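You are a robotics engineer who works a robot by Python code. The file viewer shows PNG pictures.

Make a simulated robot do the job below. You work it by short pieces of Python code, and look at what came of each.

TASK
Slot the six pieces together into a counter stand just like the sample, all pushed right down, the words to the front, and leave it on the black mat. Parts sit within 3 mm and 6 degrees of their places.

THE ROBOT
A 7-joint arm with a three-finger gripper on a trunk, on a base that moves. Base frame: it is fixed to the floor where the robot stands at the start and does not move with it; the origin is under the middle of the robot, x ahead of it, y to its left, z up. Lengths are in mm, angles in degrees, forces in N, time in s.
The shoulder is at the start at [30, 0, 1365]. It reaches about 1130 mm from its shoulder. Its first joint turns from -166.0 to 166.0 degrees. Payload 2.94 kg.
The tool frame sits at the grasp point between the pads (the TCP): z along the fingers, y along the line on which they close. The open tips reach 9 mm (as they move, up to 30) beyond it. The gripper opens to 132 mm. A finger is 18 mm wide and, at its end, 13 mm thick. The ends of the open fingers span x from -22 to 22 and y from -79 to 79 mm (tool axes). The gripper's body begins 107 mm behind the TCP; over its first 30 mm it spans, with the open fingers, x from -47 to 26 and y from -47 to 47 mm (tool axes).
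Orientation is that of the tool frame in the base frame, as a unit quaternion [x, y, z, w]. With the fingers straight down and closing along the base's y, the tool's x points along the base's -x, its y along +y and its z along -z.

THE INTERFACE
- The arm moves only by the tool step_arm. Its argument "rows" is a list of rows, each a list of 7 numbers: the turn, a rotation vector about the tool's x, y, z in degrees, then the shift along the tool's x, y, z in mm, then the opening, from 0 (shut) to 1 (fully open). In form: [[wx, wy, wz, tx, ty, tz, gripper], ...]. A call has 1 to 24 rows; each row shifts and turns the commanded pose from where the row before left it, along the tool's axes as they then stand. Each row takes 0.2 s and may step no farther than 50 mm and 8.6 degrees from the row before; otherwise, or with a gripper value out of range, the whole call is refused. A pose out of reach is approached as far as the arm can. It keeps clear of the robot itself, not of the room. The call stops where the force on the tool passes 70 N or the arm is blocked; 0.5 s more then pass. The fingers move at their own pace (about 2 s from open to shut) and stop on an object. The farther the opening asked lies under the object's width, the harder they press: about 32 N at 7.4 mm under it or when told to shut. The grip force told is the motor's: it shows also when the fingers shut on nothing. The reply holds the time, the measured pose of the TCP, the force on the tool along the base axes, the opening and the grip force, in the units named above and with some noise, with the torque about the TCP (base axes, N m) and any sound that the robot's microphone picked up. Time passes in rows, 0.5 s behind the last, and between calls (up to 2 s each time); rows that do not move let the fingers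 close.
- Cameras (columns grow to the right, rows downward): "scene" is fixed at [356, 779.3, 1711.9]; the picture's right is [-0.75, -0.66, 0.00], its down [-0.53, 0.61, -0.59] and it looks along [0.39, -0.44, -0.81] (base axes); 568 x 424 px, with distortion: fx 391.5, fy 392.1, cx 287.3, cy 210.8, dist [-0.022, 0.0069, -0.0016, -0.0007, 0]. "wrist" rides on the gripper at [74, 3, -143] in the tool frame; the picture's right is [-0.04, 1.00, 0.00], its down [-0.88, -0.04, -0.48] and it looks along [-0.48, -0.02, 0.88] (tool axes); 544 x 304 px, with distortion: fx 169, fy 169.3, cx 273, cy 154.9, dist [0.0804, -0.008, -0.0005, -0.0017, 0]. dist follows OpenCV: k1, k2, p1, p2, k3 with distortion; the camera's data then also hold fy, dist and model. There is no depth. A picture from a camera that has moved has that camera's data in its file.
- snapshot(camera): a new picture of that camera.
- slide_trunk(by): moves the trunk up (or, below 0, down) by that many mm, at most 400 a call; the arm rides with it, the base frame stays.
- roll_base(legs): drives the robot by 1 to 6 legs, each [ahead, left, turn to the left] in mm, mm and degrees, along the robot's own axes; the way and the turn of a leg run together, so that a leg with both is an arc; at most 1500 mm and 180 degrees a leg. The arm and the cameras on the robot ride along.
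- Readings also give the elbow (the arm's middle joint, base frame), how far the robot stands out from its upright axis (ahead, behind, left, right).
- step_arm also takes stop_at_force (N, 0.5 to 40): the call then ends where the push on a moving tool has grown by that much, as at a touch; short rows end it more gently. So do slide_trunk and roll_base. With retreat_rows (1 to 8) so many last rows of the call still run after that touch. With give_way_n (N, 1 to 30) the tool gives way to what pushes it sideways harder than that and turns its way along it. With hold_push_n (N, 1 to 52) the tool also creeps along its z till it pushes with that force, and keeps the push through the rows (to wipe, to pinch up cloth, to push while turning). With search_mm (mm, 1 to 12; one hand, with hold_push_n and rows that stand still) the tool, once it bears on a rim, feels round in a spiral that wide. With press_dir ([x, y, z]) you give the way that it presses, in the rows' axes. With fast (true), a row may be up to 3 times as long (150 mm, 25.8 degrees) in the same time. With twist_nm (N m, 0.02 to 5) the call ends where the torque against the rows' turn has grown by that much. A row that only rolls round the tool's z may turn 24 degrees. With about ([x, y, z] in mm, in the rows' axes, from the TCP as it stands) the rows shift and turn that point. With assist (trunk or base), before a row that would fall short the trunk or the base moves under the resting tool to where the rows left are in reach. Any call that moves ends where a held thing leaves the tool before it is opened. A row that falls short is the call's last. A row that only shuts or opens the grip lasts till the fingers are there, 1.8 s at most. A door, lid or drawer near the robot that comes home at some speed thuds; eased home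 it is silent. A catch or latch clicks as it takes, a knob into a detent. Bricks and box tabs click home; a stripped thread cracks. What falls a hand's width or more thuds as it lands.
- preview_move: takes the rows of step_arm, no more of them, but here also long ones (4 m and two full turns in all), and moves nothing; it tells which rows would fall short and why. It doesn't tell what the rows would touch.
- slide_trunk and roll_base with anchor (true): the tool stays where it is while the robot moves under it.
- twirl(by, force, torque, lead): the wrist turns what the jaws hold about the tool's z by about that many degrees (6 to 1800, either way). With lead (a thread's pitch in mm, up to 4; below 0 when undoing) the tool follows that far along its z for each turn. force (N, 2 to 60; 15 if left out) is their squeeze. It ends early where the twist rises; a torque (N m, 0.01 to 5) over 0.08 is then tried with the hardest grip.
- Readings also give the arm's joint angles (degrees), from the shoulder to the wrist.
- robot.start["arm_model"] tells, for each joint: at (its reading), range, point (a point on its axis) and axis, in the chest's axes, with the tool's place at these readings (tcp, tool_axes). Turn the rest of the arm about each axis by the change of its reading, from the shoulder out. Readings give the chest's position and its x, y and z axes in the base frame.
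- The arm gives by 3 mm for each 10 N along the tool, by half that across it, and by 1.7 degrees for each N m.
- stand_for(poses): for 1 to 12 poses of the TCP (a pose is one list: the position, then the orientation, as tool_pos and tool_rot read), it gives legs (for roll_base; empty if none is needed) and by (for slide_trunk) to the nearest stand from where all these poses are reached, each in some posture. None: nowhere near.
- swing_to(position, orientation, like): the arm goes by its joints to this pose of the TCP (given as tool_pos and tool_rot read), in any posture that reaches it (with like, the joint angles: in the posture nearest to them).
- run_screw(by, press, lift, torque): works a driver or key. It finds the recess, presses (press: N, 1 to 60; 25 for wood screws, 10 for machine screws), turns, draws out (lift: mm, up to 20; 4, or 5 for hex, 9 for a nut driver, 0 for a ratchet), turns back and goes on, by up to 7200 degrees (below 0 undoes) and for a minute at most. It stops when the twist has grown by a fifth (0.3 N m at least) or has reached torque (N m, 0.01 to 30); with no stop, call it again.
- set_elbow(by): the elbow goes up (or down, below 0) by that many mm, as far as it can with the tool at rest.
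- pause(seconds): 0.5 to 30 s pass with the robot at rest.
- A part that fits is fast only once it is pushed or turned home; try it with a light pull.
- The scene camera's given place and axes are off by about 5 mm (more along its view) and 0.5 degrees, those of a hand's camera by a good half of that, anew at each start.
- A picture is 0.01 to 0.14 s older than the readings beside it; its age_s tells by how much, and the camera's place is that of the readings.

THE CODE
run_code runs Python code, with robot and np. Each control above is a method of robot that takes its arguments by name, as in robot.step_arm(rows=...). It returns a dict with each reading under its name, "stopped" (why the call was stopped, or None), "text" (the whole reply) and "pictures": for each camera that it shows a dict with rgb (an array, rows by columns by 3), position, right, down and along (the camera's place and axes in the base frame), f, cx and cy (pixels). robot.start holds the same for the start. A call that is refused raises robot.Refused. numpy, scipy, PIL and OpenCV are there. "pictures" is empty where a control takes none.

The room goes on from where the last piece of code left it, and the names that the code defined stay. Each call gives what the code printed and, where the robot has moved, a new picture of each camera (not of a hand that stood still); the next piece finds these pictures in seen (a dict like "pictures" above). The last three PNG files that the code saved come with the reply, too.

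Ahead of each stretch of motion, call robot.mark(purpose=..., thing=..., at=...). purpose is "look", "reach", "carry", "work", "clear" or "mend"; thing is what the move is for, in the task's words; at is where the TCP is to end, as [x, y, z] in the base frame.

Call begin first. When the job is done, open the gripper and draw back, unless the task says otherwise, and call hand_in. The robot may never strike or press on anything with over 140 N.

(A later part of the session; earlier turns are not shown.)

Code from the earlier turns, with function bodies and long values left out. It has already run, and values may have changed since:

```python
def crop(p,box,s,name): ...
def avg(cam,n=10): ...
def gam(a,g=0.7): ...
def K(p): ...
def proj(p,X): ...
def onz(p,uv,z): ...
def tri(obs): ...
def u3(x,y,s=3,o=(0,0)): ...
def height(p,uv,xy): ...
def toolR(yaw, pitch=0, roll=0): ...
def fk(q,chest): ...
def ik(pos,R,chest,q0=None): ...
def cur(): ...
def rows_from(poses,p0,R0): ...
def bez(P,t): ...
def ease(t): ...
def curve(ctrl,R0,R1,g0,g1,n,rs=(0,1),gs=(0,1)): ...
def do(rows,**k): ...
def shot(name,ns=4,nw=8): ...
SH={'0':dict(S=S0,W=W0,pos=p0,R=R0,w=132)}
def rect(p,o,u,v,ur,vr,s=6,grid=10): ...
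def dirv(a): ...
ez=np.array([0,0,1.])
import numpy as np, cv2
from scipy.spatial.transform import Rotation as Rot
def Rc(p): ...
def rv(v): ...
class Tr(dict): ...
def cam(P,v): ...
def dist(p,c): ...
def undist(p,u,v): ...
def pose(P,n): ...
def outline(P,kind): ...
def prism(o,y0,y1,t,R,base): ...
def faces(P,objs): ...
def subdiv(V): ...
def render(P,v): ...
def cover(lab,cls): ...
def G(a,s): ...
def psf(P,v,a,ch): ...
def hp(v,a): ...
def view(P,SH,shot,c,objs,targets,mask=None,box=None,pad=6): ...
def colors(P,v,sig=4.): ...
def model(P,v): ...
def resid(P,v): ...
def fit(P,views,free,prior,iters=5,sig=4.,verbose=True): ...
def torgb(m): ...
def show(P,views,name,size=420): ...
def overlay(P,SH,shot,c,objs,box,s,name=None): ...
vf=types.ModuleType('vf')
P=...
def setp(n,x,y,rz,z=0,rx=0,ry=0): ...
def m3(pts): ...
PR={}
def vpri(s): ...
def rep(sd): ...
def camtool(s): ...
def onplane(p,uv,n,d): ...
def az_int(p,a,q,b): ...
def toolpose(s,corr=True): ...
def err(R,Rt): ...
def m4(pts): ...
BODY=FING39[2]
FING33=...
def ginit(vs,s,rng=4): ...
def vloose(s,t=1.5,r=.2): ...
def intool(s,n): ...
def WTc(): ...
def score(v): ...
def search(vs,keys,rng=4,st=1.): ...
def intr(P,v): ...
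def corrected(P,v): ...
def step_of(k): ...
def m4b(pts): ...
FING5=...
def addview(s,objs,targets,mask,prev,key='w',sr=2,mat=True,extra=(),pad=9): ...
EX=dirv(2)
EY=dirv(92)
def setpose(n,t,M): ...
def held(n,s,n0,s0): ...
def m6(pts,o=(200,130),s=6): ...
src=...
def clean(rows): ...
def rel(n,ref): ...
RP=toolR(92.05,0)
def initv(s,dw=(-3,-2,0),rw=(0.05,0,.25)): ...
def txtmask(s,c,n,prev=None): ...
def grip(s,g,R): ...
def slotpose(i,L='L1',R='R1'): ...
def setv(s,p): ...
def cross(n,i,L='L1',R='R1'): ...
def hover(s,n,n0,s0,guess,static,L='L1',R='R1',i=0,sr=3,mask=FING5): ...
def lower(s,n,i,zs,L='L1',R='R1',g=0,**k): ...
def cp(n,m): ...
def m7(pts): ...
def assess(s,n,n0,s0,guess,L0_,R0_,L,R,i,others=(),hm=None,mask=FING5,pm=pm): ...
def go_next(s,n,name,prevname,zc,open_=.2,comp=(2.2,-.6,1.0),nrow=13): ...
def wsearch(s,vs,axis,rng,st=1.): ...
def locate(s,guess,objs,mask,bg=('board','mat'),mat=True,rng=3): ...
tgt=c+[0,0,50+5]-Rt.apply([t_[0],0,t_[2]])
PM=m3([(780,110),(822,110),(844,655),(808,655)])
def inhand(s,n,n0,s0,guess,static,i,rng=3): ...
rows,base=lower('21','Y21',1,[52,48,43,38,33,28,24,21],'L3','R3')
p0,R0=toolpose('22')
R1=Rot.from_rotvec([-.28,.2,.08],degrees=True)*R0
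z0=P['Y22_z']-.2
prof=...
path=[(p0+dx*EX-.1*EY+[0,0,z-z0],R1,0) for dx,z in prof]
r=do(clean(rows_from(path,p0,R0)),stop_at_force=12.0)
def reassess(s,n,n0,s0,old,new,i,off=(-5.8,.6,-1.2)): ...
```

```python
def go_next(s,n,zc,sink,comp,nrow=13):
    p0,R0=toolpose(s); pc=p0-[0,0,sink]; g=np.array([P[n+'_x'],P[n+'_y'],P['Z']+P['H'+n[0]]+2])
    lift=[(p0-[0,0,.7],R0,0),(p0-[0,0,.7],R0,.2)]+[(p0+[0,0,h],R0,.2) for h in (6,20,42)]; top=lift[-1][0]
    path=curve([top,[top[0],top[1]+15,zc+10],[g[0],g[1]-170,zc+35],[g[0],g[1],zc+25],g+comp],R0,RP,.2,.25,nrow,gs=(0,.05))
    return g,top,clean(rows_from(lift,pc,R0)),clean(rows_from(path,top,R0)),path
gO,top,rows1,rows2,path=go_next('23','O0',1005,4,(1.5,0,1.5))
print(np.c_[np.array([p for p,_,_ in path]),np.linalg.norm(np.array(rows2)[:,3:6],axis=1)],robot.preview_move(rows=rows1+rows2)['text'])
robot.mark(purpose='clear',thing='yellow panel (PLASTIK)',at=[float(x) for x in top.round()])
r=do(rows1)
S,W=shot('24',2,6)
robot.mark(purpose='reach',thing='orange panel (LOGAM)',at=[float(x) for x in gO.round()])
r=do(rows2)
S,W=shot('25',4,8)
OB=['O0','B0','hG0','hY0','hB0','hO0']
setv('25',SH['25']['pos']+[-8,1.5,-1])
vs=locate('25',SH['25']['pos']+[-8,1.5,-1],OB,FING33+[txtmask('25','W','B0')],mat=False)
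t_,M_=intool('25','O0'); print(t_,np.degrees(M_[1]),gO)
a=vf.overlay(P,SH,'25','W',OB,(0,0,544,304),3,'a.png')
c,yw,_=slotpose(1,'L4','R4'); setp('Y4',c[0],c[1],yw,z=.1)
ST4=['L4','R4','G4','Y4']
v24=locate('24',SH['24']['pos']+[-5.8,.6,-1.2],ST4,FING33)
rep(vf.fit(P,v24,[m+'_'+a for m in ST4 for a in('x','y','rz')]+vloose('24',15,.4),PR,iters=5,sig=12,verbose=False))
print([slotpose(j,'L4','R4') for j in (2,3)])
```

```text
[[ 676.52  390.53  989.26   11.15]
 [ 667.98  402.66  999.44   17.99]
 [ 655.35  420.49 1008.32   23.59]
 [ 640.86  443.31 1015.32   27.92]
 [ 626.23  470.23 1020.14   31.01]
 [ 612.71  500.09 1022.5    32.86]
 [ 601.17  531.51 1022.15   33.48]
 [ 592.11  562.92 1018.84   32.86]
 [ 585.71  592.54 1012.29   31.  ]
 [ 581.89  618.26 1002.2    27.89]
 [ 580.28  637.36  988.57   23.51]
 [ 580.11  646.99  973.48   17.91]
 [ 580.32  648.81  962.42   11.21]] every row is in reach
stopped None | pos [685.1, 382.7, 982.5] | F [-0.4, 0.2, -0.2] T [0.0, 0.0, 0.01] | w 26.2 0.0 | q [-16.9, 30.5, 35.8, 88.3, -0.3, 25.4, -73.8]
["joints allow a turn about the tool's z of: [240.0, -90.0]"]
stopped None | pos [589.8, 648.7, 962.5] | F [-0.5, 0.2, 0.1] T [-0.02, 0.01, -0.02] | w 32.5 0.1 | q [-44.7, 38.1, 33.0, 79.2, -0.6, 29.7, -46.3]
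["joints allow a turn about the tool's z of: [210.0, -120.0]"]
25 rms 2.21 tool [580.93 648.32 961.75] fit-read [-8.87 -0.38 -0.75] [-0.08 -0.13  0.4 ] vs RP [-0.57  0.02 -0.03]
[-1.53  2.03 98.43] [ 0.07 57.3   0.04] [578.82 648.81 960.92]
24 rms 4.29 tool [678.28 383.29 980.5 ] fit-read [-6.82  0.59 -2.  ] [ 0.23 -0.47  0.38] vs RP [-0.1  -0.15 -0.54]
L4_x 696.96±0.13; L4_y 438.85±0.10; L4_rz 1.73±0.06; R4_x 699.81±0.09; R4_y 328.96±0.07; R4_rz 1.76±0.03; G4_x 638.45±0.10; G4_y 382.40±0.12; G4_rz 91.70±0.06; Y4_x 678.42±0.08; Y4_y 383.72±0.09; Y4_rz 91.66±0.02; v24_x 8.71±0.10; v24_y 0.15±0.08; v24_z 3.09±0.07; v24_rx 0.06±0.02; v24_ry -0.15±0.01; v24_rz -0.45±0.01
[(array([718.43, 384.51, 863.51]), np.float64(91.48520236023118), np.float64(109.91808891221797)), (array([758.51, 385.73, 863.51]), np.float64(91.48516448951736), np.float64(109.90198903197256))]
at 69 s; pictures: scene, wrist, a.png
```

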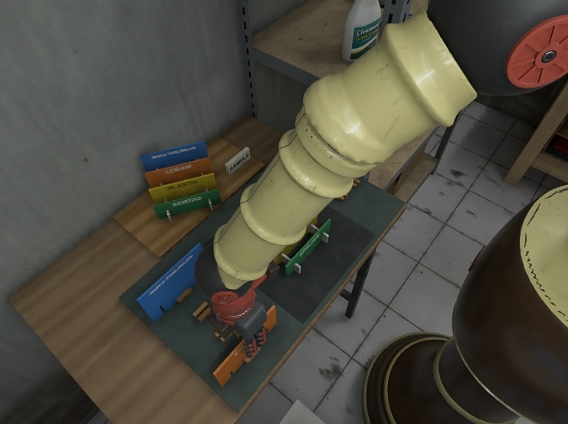

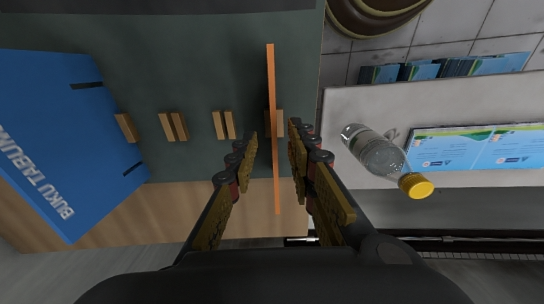

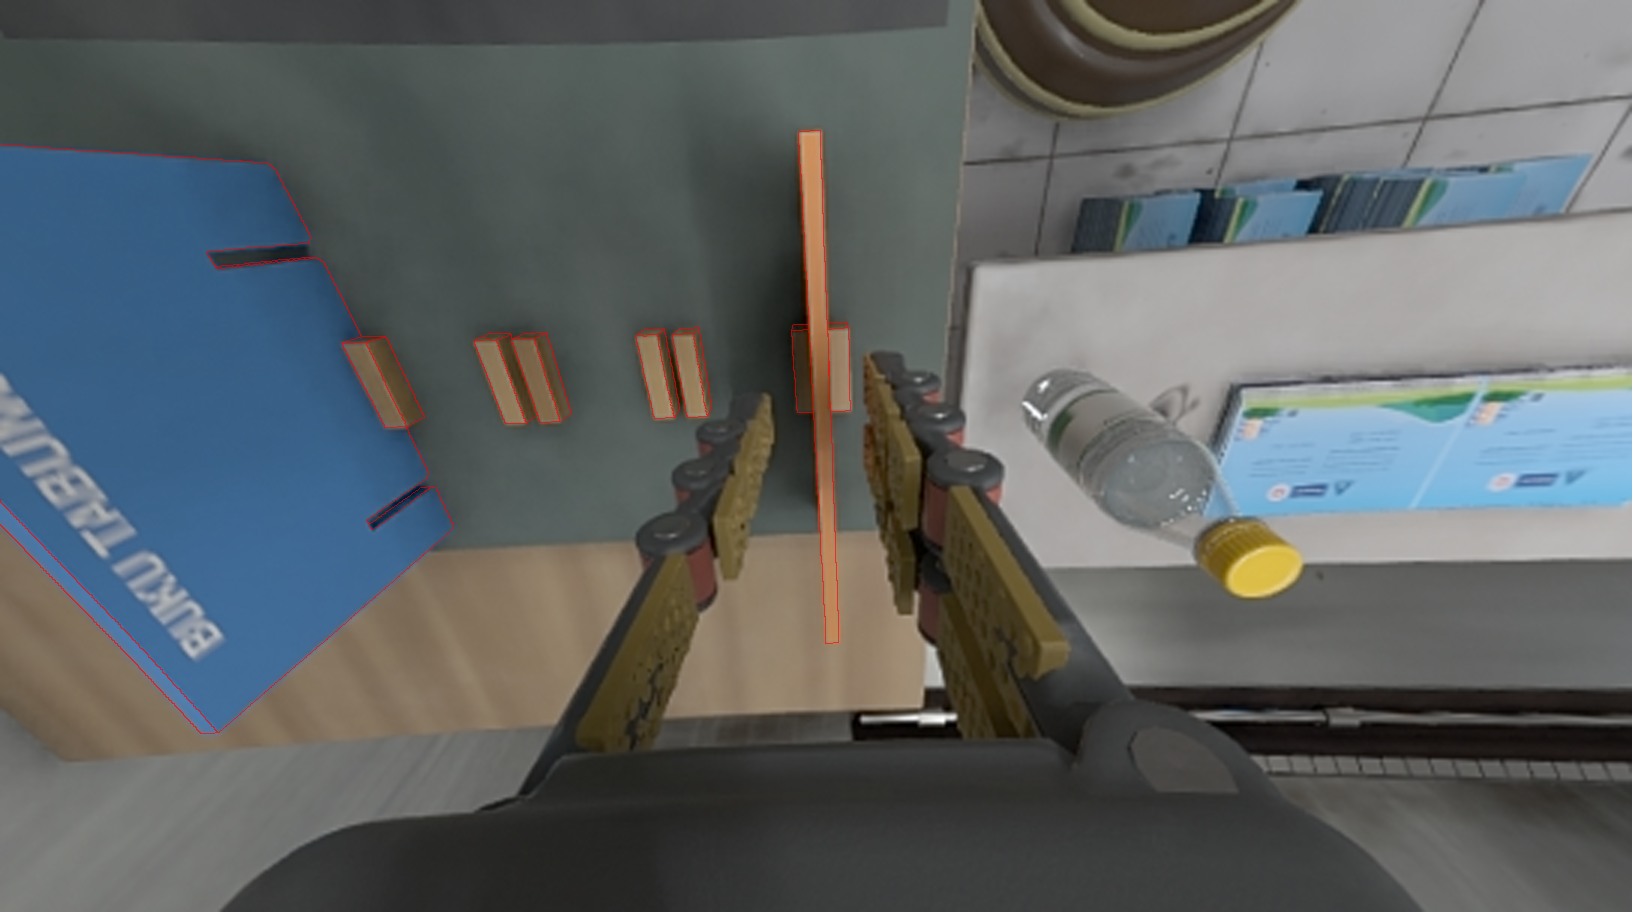

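```python
def grip2(s,g,R,f=.75):
    p0,R0=toolpose(s); g2=p0+(g-p0)*f; R2=Rot.from_rotvec((R*R0.inv()).as_rotvec()*.6)*R0
    return grip(s,g2,R2)
r=grip2('25',gO,RP,.85)
S,W=shot('26',2,6)
vs=locate('26',gO,OB,FING5+[txtmask('25','W','B0')],mat=False,rng=2)
p0,R0=toolpose('26'); t_,M_=intool('26','O0'); print(t_,np.degrees(M_[1]))
assert 3<r['grip_width']<6.5 and abs(t_[1])<2
c,yw,sp=slotpose(2,'L4','R4'); yw=91.65
Rt=toolR(yw); tgt=c+[0,0,57]-5*EX-Rt.apply([t_[0],0,t_[2]])
up=[(p0+[0,0,h],R0,0) for h in (3,10,22)]
path=up+curve([up[-1][0],p0+[5,0,100],tgt+[-10,190,42],tgt+[-2,10,42],tgt+[-2.0,0,0]],R0,Rt,0,0,14)
print(np.array([p for p,_,_ in path])-[0,0,t_[2]+P['Z']])
for p,_,_ in path:
    b=p[2]-t_[2]-P['Z']
    if p[1]<565 and p[0]<692: assert b>84,(p,b)
robot.mark(purpose='carry',thing='orange panel (LOGAM)',at=[float(x) for x in tgt.round()])
r=do(rows_from(path,p0,R0))
S,W=shot('27',4,8)
vs=inhand('27','O27','O0','26',SH['27']['pos']+[-5.8,.8,-1.6],ST4,2)
```

```text
stopped None | pos [587.2, 648.4, 962.2] | F [0.0, 0.1, -0.1] T [0.01, -0.03, 0.02] | w 5.0 30.2 | q [-44.6, 38.0, 33.3, 79.5, 0.4, 28.9, -47.2]
['mean force: [-0.12, 0.1, -0.05]', "joints allow a turn about the tool's z of: [210.0, -120.0]"]
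26 rms 1.82 tool [578.7  648.78 960.37] fit-read [-8.5   0.38 -1.83] [-0.05 -0.02  0.2 ] vs RP [ 0.03  0.06 -0.07]
[ 0.02 -0.22 97.06] [ 0.11 57.3   0.06]
[[578.7  648.78   3.  ]
 [578.7  648.78  10.  ]
 [578.7  648.78  22.  ]
 [580.3  648.18  32.78]
 [586.47 644.39  48.36]
 [599.08 634.43  64.03]
 [616.06 617.77  76.21]
 [634.43 595.64  84.5 ]
 [652.23 569.46  89.53]
 [668.28 540.58  91.96]
 [681.92 510.39  92.22]
 [692.84 480.27  90.6 ]
 [700.99 451.63  87.25]
 [706.52 425.93  82.17]
 [709.77 404.73  75.24]
 [711.18 390.1   66.31]
 [711.43 384.36  57.2 ]]
stopped None | pos [719.3, 384.2, 1016.8] | F [-1.0, -0.5, -0.3] T [0.01, -0.02, 0.02] | w 5.0 30.6 | q [-16.0, 29.8, 33.7, 85.3, 0.0, 30.9, -75.1]
["joints allow a turn about the tool's z of: [240.0, -90.0]"]
27 rms 3.47 tool [ 712.07  384.15 1015.64] fit-read [-7.23 -0.05 -1.16] [ 0.16 -0.27  0.39] vs RP [ 0.16 -0.27 -0.45]
by grasp [[-5.89, 0.29, 55.19], [-5.45, -0.12, 54.96]]
by picture [[-6.03, 0.24, 55.28], [-5.59, -0.16, 55.04]] [712.62, 384.35, 55.36, -0.27, -0.12, 91.71] 2.47
at 75 s; pictures: scene, wrist, a.png, b.png
```

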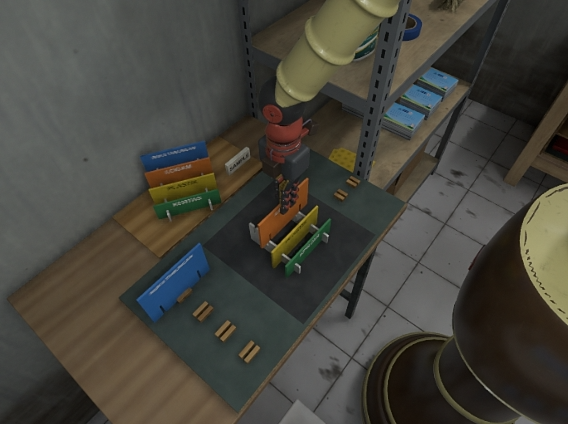

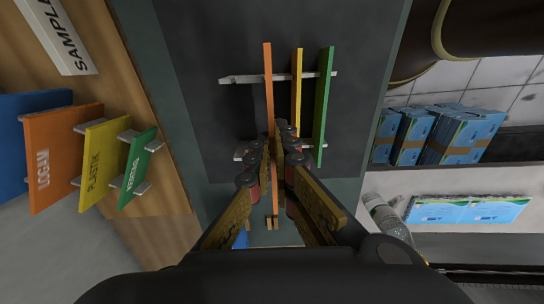

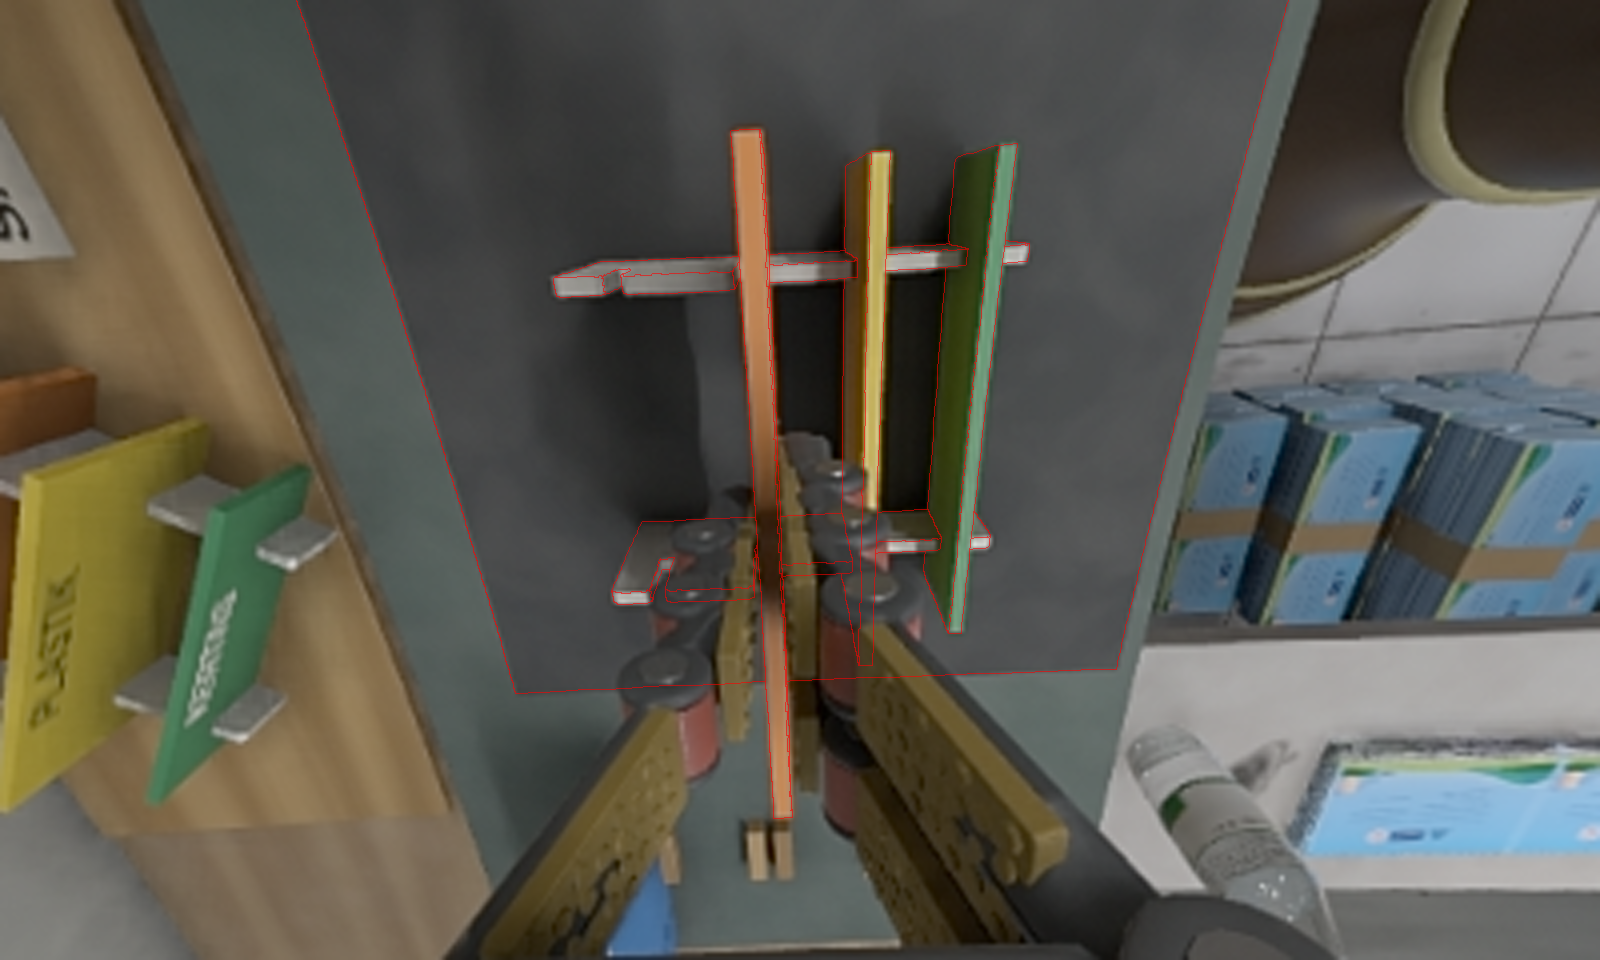

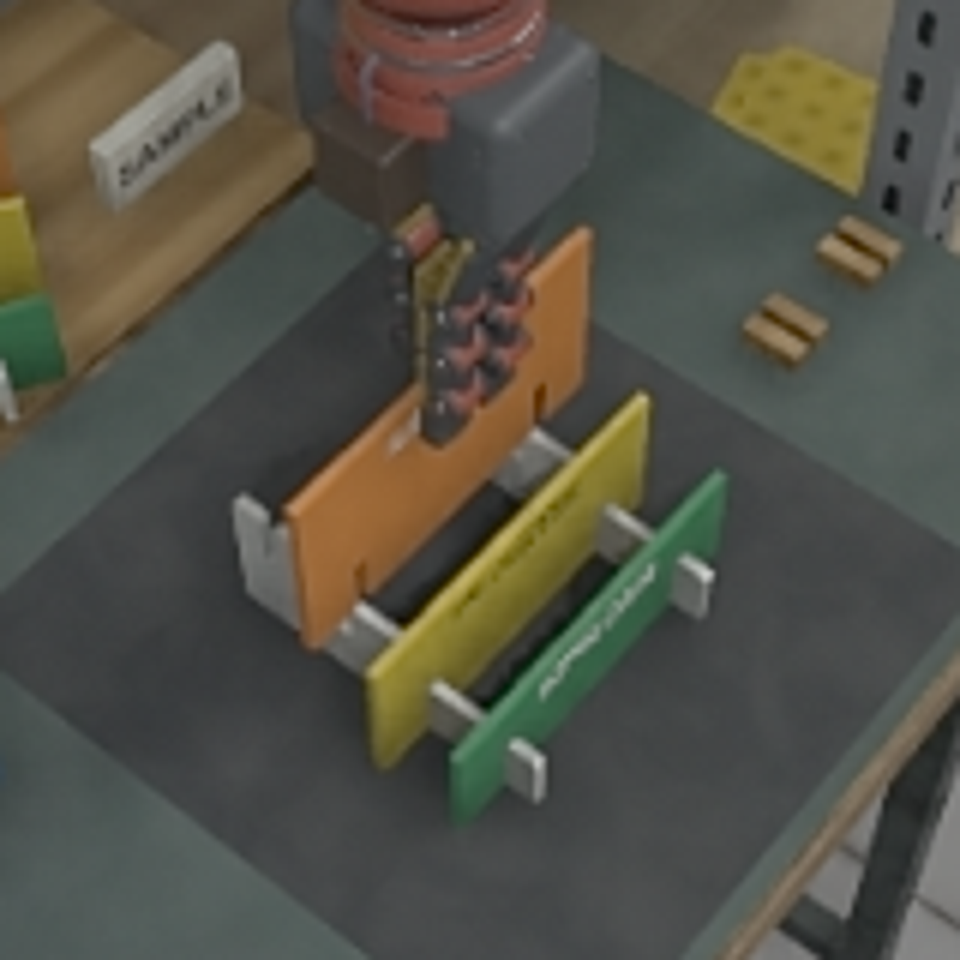

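```python
p0,R0=toolpose('27'); R1=Rot.from_rotvec([-.08,.17,-.05],degrees=True)*R0; z0=55.15; x0=-5.9
prof=[(-4.8,53.5),(-3.4,51),(-2.4,48),(-2,44),(-2,40),(-2,36),(-1.4,32.5),(-.2,29.5),(.7,26.5),(.8,23.5),(.8,20.5),(.8,17),(.8,13),(.8,9),(.8,5.5),(.8,2.5),(.8,.5),(.8,-1),(.8,-2.5),(.8,-3.8)]
path=[(p0+(x-x0)*EX+[0,0,z-z0],R1,0) for x,z in prof]
robot.mark(purpose='work',thing='orange panel (LOGAM)',at=[float(x) for x in (path[-1][0]+[0,0,3.8]).round()])
r=do(clean(rows_from(path,p0,R0)),stop_at_force=12.0)
S,W=shot('28',4,8)
ST5=['L7','R7','G7','Y7']
reassess('28','O28','O27','27',ST4,ST5,2,off=(-6.5,.5,-1.2))
```

```text
stopped None | pos [723.9, 382.6, 962.2] | F [-1.0, -2.1, 4.9] T [0.02, 0.11, 0.02] | w 5.0 30.1 | q [-15.8, 36.1, 34.9, 81.3, 0.4, 27.4, -75.6]
["joints allow a turn about the tool's z of: [240.0, -90.0]"]
rms 3.52 tool [720.   385.09 958.86] [-3.9   2.49 -3.34] [ 0.15  0.51 -0.41]
by grasp [[-0.1, 1.12, -1.48], [0.12, 0.31, -1.75]]
[('L7', [697.62, 438.91, 1.22]), ('R7', [700.75, 329.25, 1.58]), ('G7', [639.33, 382.67, 91.61]), ('Y7', [679.47, 384.01, 91.69])]
at 79 s; pictures: scene, wrist, a.png, b.png
```

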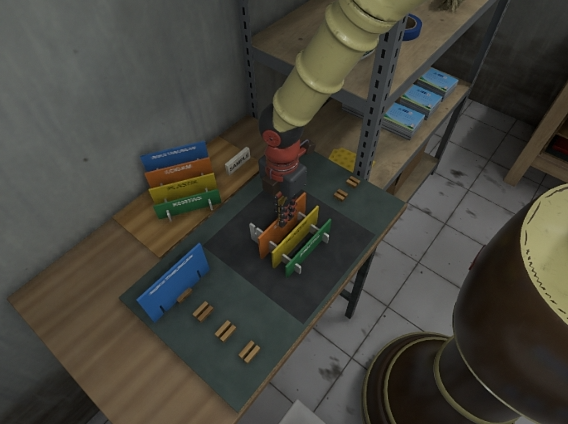

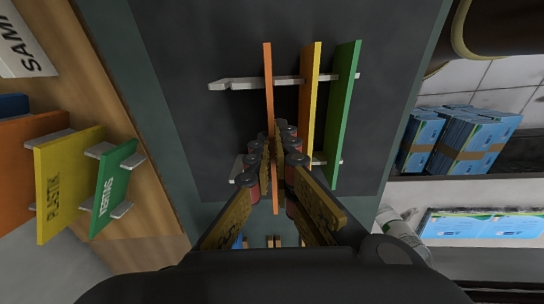

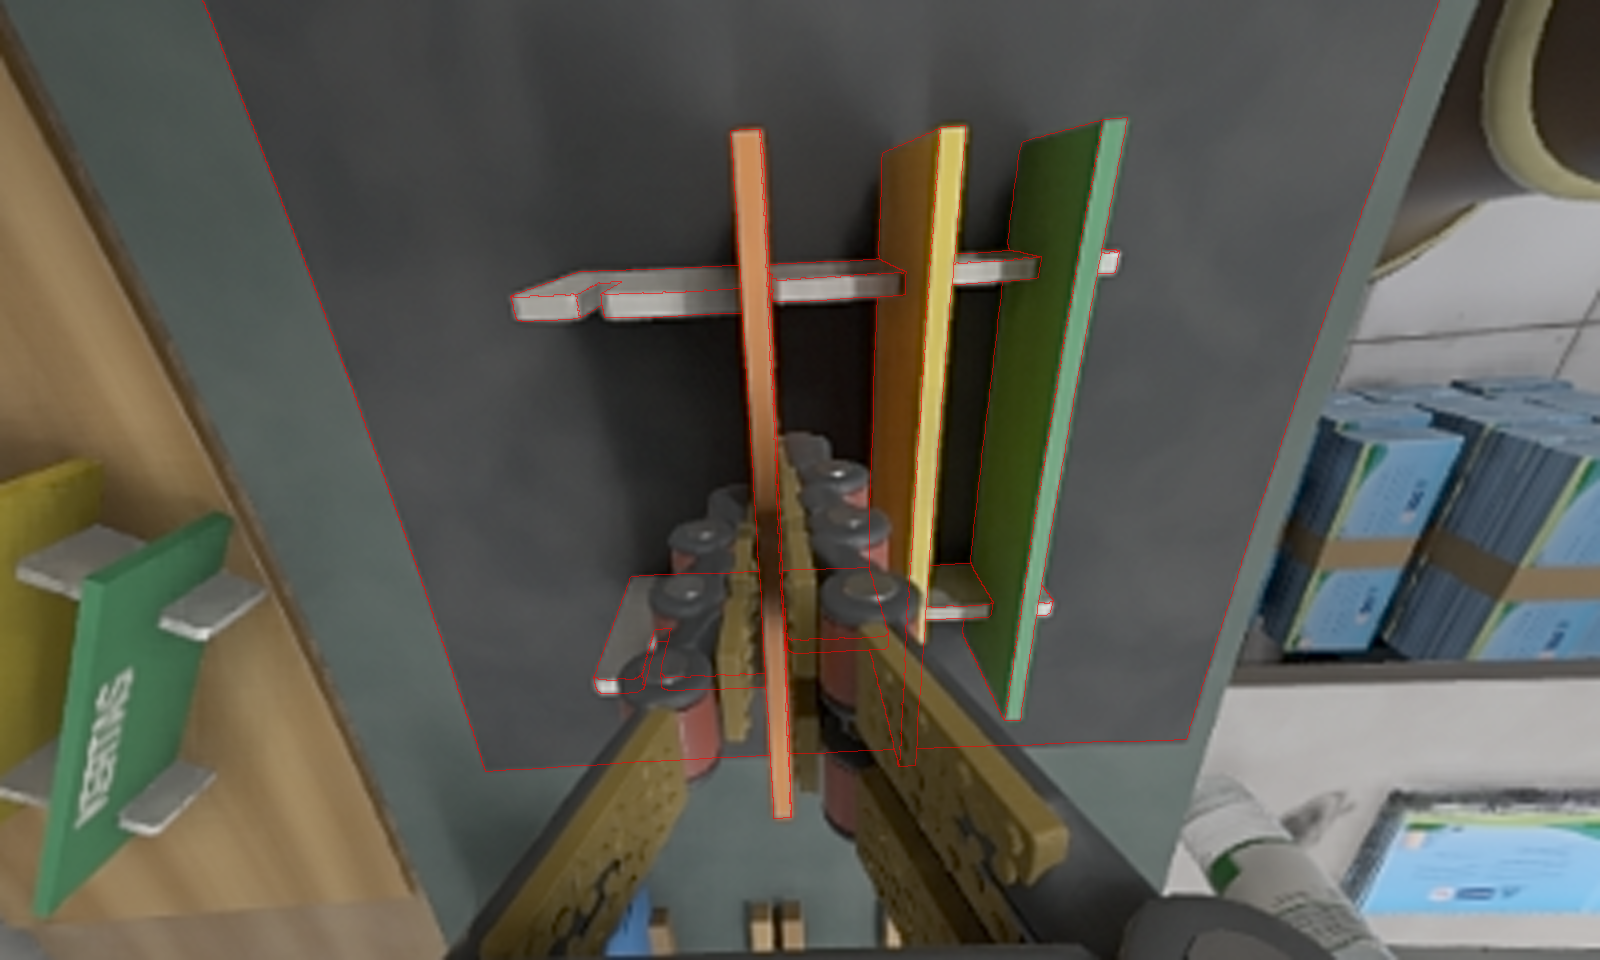

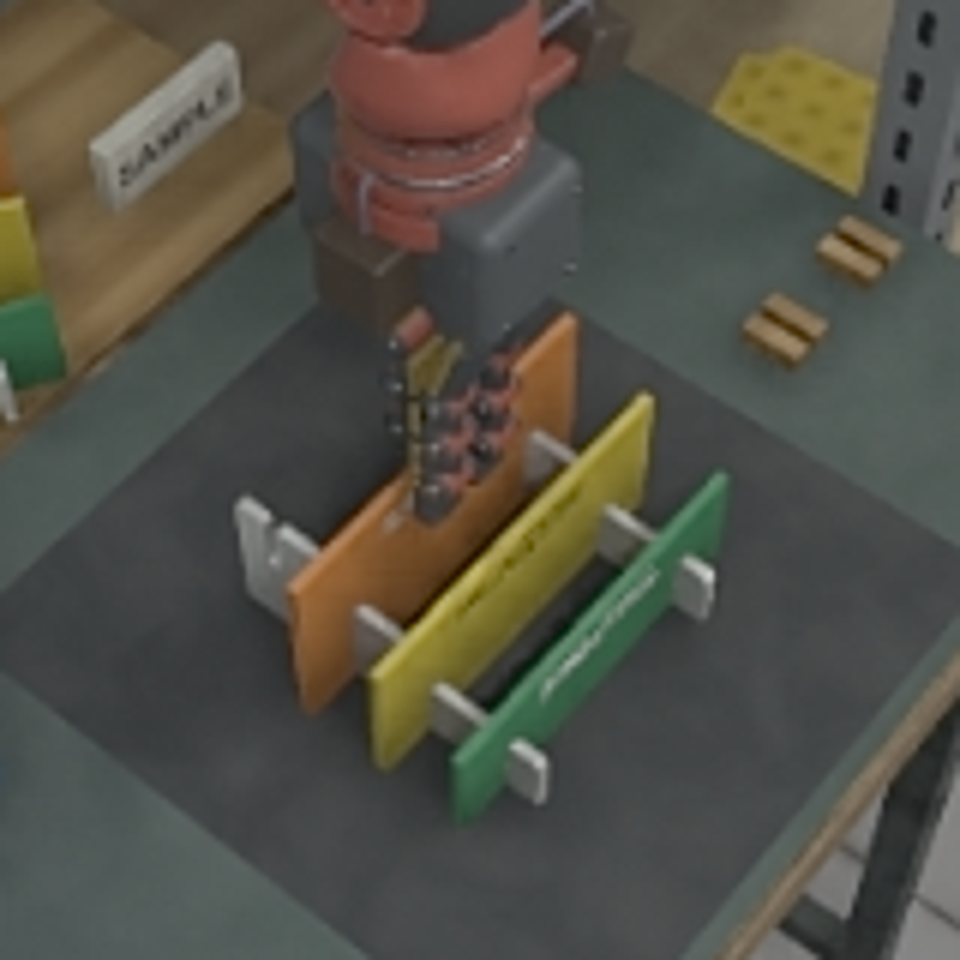

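```python
gB,top,rows1,rows2,path=go_next('28','B0',1028,2,(3.5,-.5,0.5))
print(np.c_[np.array([p for p,_,_ in path]),np.linalg.norm(np.array(rows2)[:,3:6],axis=1)],robot.preview_move(rows=rows1+rows2)['text'])
robot.mark(purpose='clear',thing='orange panel (LOGAM)',at=[float(x) for x in top.round()])
r=do(rows1)
S,W=shot('29',2,6)
robot.mark(purpose='reach',thing='blue panel (BUKU TABUNGAN)',at=[float(x) for x in gB.round()])
r=do(rows2)
S,W=shot('30',8,8)
OB=['B0','hG0','hY0','hB0','hO0']
vs=locate('30',SH['30']['pos']+[-8,2,-1.5],OB,FING33,mat=True,rng=4)
t_,M_=intool('30','B0'); print(t_,np.degrees(M_[1]),gB)
a=vf.overlay(P,SH,'30','W',OB,(0,0,544,304),3,'a.png')
c,yw,_=slotpose(2,'L7','R7'); setp('O7',c[0],c[1],yw,z=.1)
ST7=ST5+['O7']
a=vf.overlay(P,SH,'30','S',ST7,(235,180,345,285),9,'b.png')
```

```text
[[ 721.61  390.83 1010.22   11.09]
 [ 727.51  403.64 1021.13   17.83]
 [ 736.51  422.99 1030.7    23.38]
 [ 746.79  447.6  1038.1    27.68]
 [ 757.08  476.15 1043.04   30.75]
 [ 766.51  507.26 1045.34   32.59]
 [ 774.56  539.46 1044.83   33.2 ]
 [ 780.99  571.21 1041.3    32.59]
 [ 785.74  600.82 1034.51   30.74]
 [ 788.94  626.27 1024.19   27.66]
 [ 790.87  644.93 1010.34   23.31]
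 [ 791.94  654.13  995.19   17.76]
 [ 792.51  655.79  984.2    11.12]] every row is in reach
stopped None | pos [723.9, 382.4, 1003.4] | F [0.5, 1.1, -0.4] T [-0.01, 0.01, 0.02] | w 26.0 0.1 | q [-15.7, 31.8, 33.9, 83.6, 0.3, 30.5, -75.6]
["joints allow a turn about the tool's z of: [240.0, -90.0]"]
stopped None | pos [800.6, 652.9, 987.6] | F [0.0, 0.2, -0.7] T [-0.01, -0.03, 0.01] | w 32.8 0.1 | q [-33.8, 58.9, 18.6, 51.2, -0.1, 50.8, -57.7]
["joints allow a turn about the tool's z of: [230.0, -110.0]"]
30 rms 3.96 tool [792.17 655.27 986.27] fit-read [-8.43  2.37 -1.33] [ 0.03 -0.05  0.24] vs RP [ 0.03 -0.21 -0.03]
[ -1.08   3.58 122.95] [ 0.1  57.3  -0.21] [789.01 656.29 983.7 ]
at 84 s; pictures: scene, wrist, a.png, b.png
```

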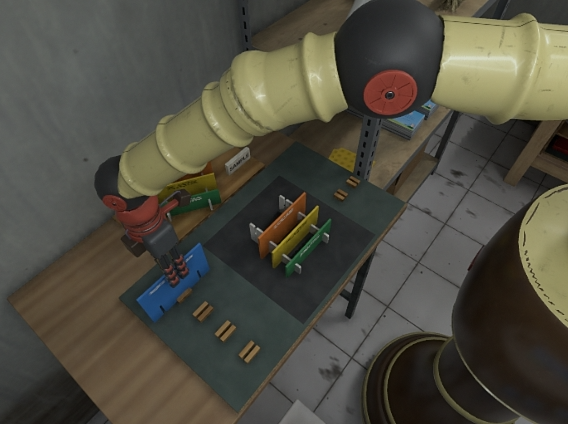

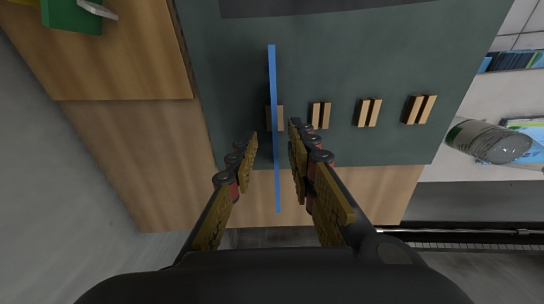

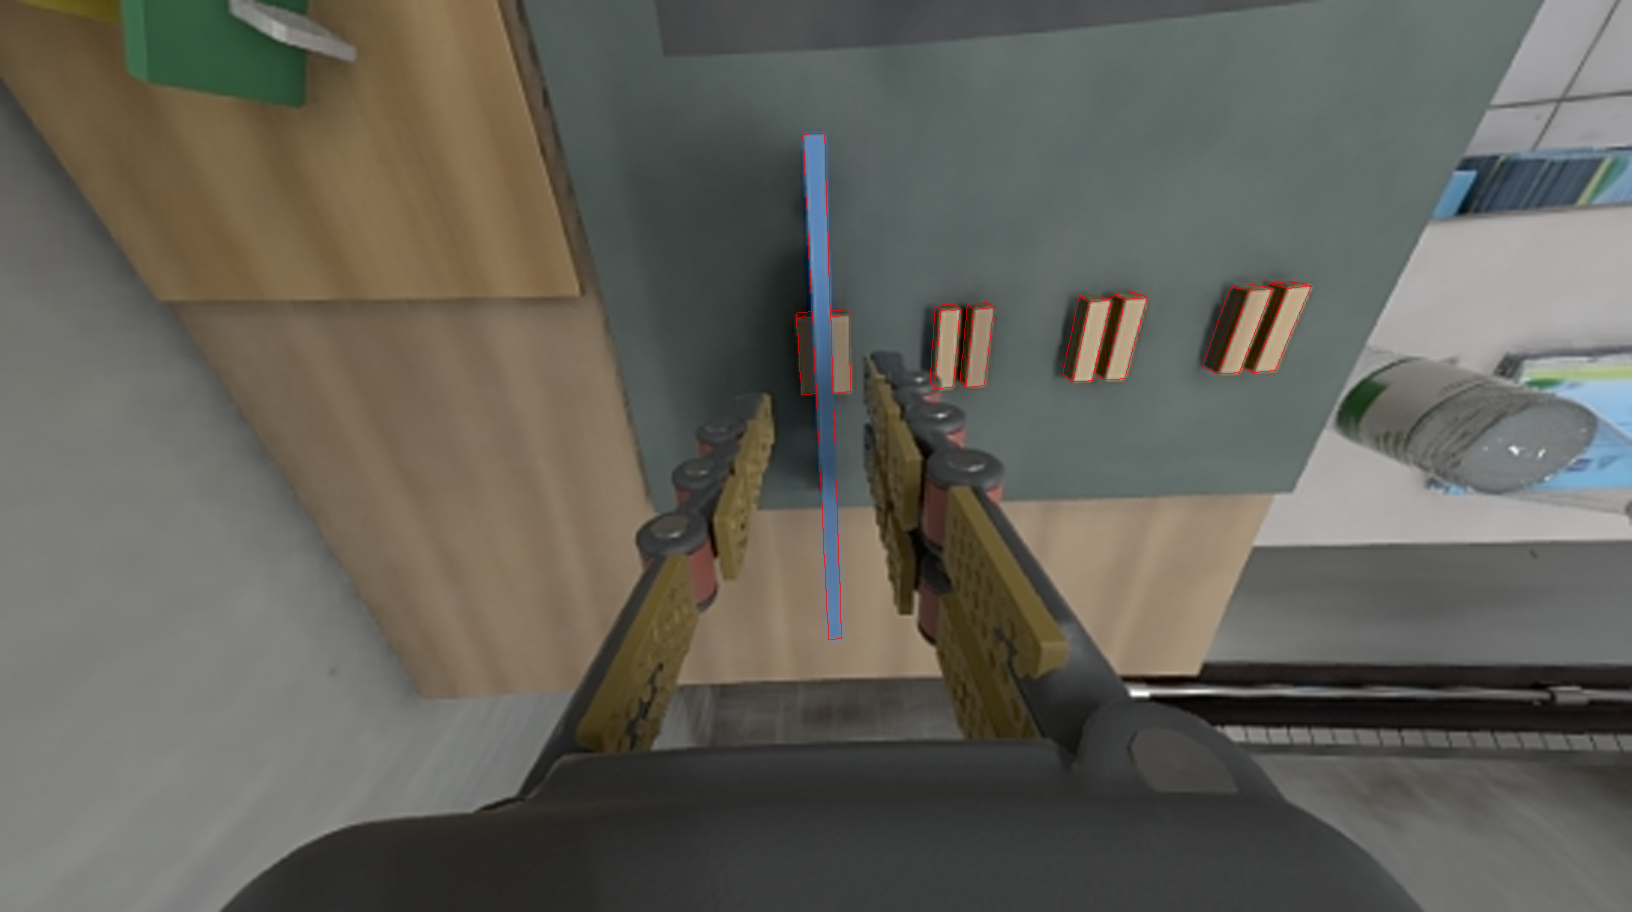

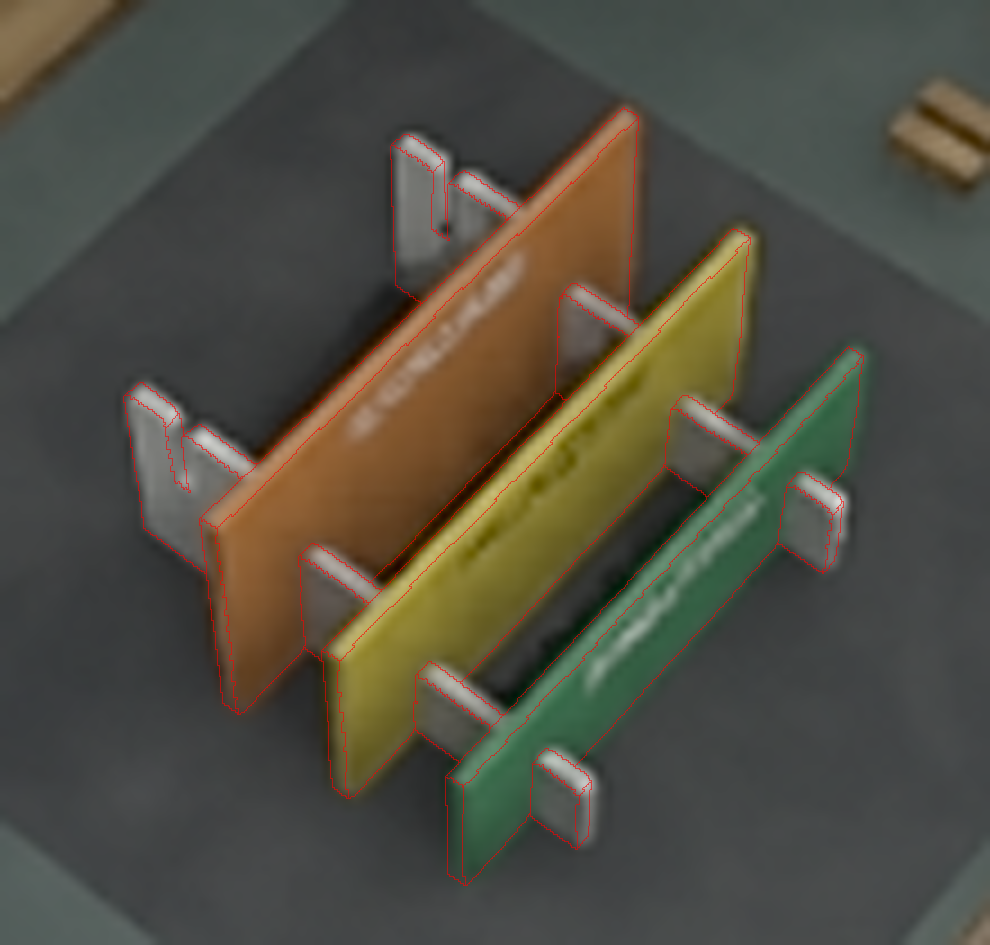

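```python
src=src.replace("def pose(P,n):\n","""def pose(P,n):
    if len(n)==2 and n[1] in 'ASF':
        t,R=pose0(P,n[1]); k=n[0]
        if k in 'LR': o=np.array([0,55.1 if k=='L' else -55.1,0]); yw=0
        else: o=np.array([('GYOB'.index(k)-1.5)*P['sp'],0,0]); yw=90
        o=o+[P[n+'_x'],P[n+'_y'],P[n+'_z']]
        return t+R@o,R@rv([0,0,yw+P[n+'_rz']])@rv([P[n+'_rx'],0,0])@rv([0,P[n+'_ry'],0])
    return pose0(P,n)
def pose0(P,n):
""")
open('vf.py','w').write(src); exec(src,vf.__dict__)
setp('A',698,384,1.6,z=.1); AK=['A_x','A_y','A_rz']; STA=['LA','RA','GA','YA','OA']
vS=vf.view(P,SH,'30','S',STA,STA,mask=[txtmask('30','S',n) for n in STA[2:]])
rep(vf.fit(P,[vS],AK,PR,iters=6,sig=12,verbose=False))
v29=locate('29',SH['29']['pos']+[-6.5,.6,-1.5],STA,FING33)
rep(vf.fit(P,[vS]+v29,AK+vloose('29',15,.4),PR,iters=4,sig=12,verbose=False))
r=grip2('30',gB,RP,.95)
S,W=shot('31',2,6)
vs=locate('31',gB,OB,FING5,mat=True,rng=2)
p0,R0=toolpose('31'); t_,M_=intool('31','B0'); print(t_,np.degrees(M_[1]))
assert 3<r['grip_width']<6.5 and abs(t_[1])<2
c,yw,sp=slotpose(3,'LA','RA')
Rt=toolR(yw); tgt=c+[0,0,75]-Rt.apply([t_[0],0,t_[2]])
up=[(p0+[0,0,h],R0,0) for h in (3,10,22)]
path=up+curve([up[-1][0],p0+[0,0,105],tgt+[0,150,20],tgt+[0,10,25],tgt+[-1.5,0,0.5]],R0,Rt,0,0,12)
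print(np.array([p for p,_,_ in path])-[0,0,t_[2]+P['Z']])
for p,_,_ in path:
    if p[1]<560: assert p[2]-t_[2]-P['Z']>74
robot.mark(purpose='carry',thing='blue panel (BUKU TABUNGAN)',at=[float(x) for x in tgt.round()])
r=do(rows_from(path,p0,R0))
S,W=shot('32',6,8)
vs=inhand('32','B32','B0','31',SH['32']['pos']+[-6.5,.8,-1.6],STA,3)
```

```text
A_x 698.52±0.03; A_y 383.25±0.04; A_rz 1.62±0.03
29 rms 4.03 tool [ 718.42  383.22 1001.87] fit-read [-5.48  0.82 -1.53] [0.1  0.03 0.41] vs RP [ 0.18  0.11 -0.42]
A_x 698.57±0.03; A_y 383.22±0.04; A_rz 1.62±0.02; v29_x 5.22±0.06; v29_y -0.44±0.07; v29_z 2.61±0.05; v29_rx -0.07±0.02; v29_ry 0.13±0.01; v29_rz -0.35±0.01
stopped None | pos [796.6, 654.3, 984.3] | F [-0.3, 0.0, 0.3] T [-0.01, 0.0, 0.03] | w 4.7 30.3 | q [-34.0, 59.0, 18.8, 51.3, -0.2, 50.5, -57.4]
['mean force: [0.06, 0.12, 0.21]', "joints allow a turn about the tool's z of: [230.0, -110.0]"]
31 rms 3.39 tool [788.92 655.86 983.73] fit-read [-7.68  1.56 -0.57] [ 0.22 -0.2   0.18] vs RP [ 0.06 -0.37 -0.09]
[ -0.31   0.68 120.42] [ 0.16 57.29 -0.37]
[[788.92 655.86   3.  ]
 [788.92 655.86  10.  ]
 [788.92 655.86  22.  ]
 [788.67 654.8   34.01]
 [787.06 647.73  52.14]
 [783.35 629.56  69.66]
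 [778.47 602.33  81.69]
 [773.5  570.23  88.82]
 [768.98 535.94  92.55]
 [765.17 501.38  93.92]
 [762.17 468.24  93.51]
 [760.01 438.13  91.6 ]
 [758.59 412.69  88.2 ]
 [757.75 393.8   82.98]
 [757.21 384.61  75.6 ]]
stopped None | pos [764.8, 381.9, 1060.6] | F [-0.3, -0.2, -0.2] T [0.0, 0.03, 0.0] | w 4.7 30.7 | q [-14.8, 31.0, 30.2, 79.8, -0.1, 38.9, -76.2]
["joints allow a turn about the tool's z of: [240.0, -90.0]"]
32 rms 3.24 tool [ 758.7   383.38 1058.19] fit-read [-6.1   1.48 -2.41] [0.07 0.05 0.36] vs RP [-0.02  0.29 -0.56]
by grasp [[-1.36, -1.15, 74.31], [-1.3, -1.35, 74.43]]
by picture [[-1.21, -1.17, 74.6], [-1.36, -1.37, 74.38]] [757.45, 383.62, 74.59, 0.73, -0.11, 91.55] 2.35
at 90 s; pictures: scene, wrist, a.png, b.png
```

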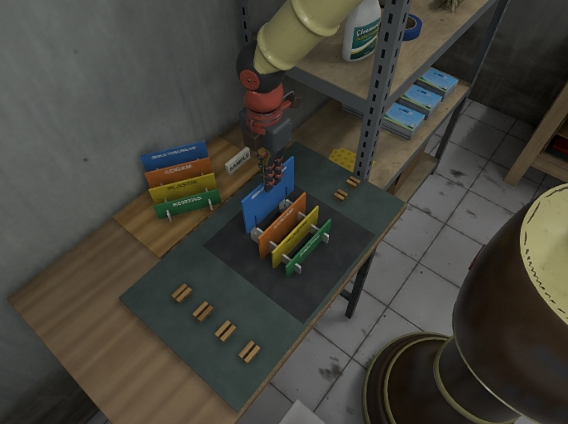

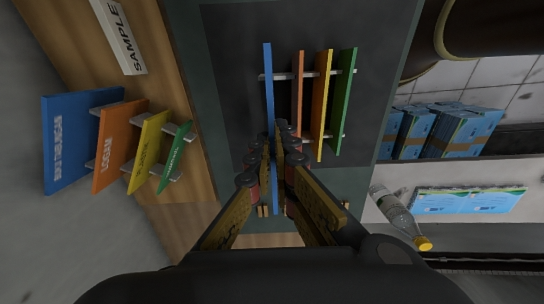

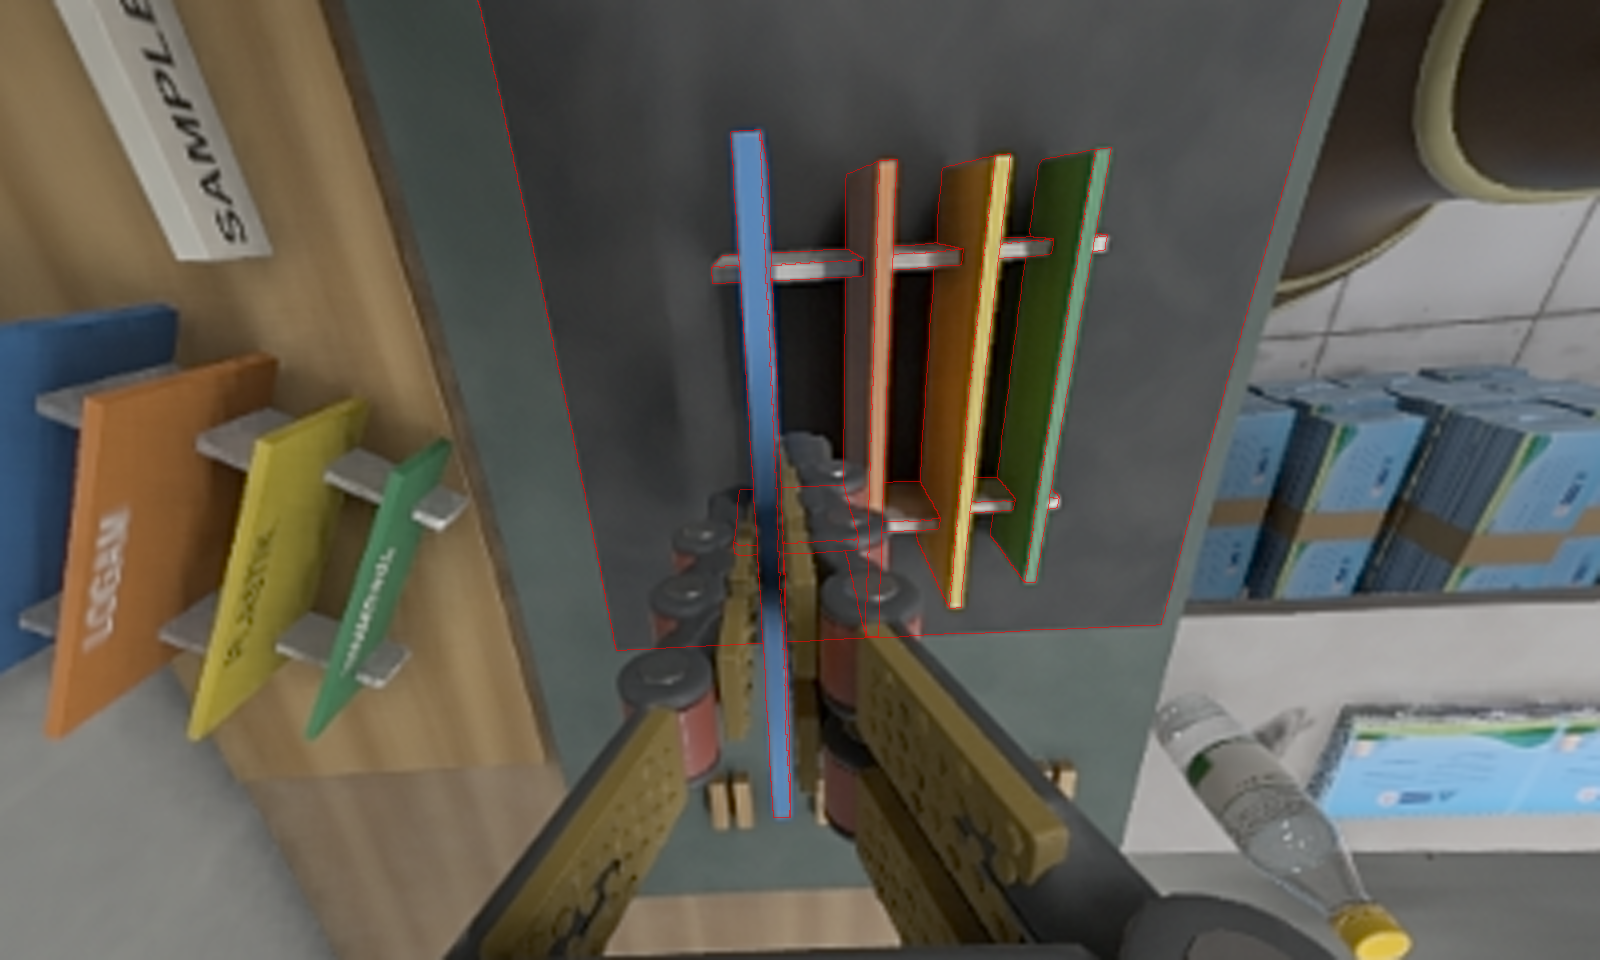

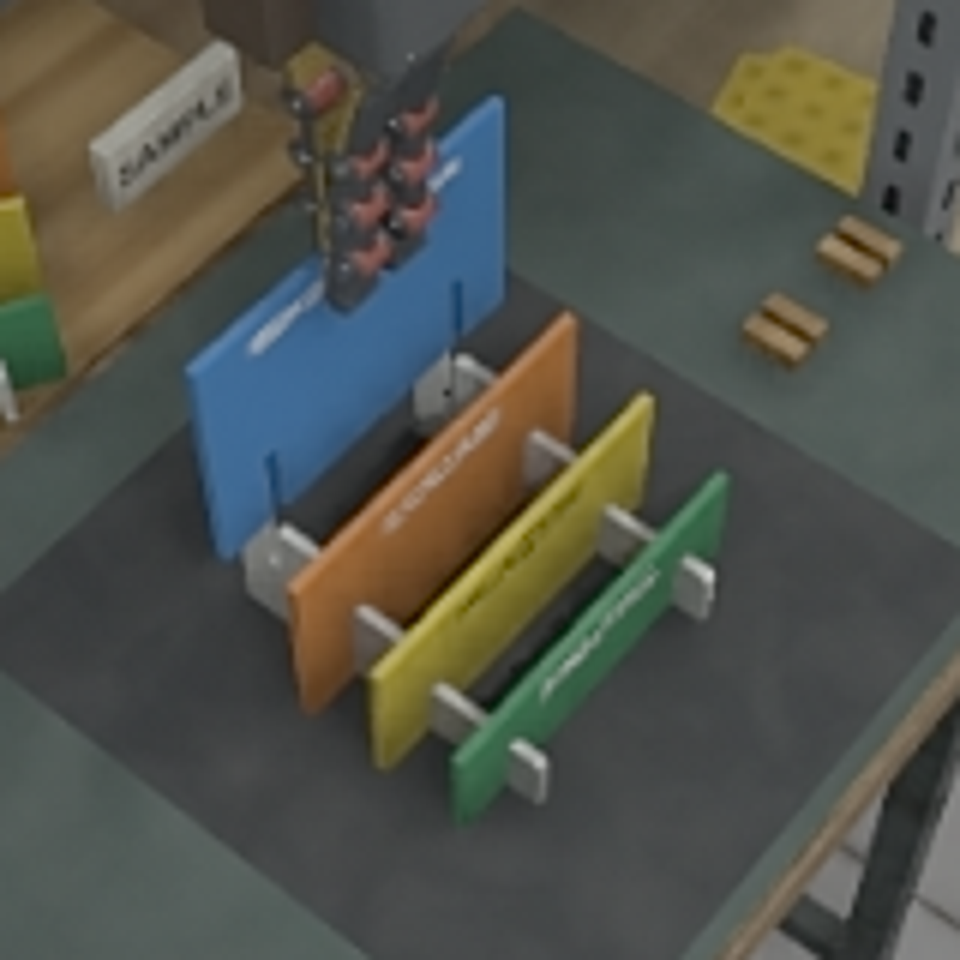

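```python
p0,R0=toolpose('32'); R1=Rot.from_rotvec([-.03,-.12,.05],degrees=True)*R0; z0=74.4
d=-0.3*EX+1.1*EY
zs=[72.5,70,67,63.5,59.5,55,50.5,46,42,38.5,35,31.5,28.5,25.5,22,18,14,10,6,3,.5,-1.2,-2.8,-4.2]
path=[(p0+d*min(1,(j+1)/2)+[0,0,z-z0],R1,0) for j,z in enumerate(zs)]
robot.mark(purpose='work',thing='blue panel (BUKU TABUNGAN)',at=[float(x) for x in (path[-1][0]+[0,0,4.2]).round()])
r=do(clean(rows_from(path,p0,R0)),stop_at_force=12.0)
S,W=shot('33',6,8)
vs=inhand('33','B33','B32','32',SH['33']['pos']+[-5.8,1,-1.8],STA,3)
```

```text
stopped None | pos [763.4, 383.7, 983.6] | F [0.3, -0.6, 4.8] T [-0.01, 0.04, 0.0] | w 4.7 30.5 | q [-15.0, 37.6, 32.5, 76.7, -0.1, 33.0, -75.9]
["joints allow a turn about the tool's z of: [240.0, -90.0]"]
33 rms 3.93 tool [760.28 384.91 981.18] fit-read [-3.12  1.21 -2.42] [0.21 0.48 0.27] vs RP [ 0.04  0.64 -0.65]
by grasp [[-0.23, 0.47, -2.34], [-0.55, 0.27, -2.7]]
by picture [[-0.75, 0.48, -2.39], [-1.22, 0.29, -2.74]] [757.7, 385.28, -2.46, 1.33, -0.18, 91.38] 2.53
at 95 s; pictures: scene, wrist, a.png, b.png
```

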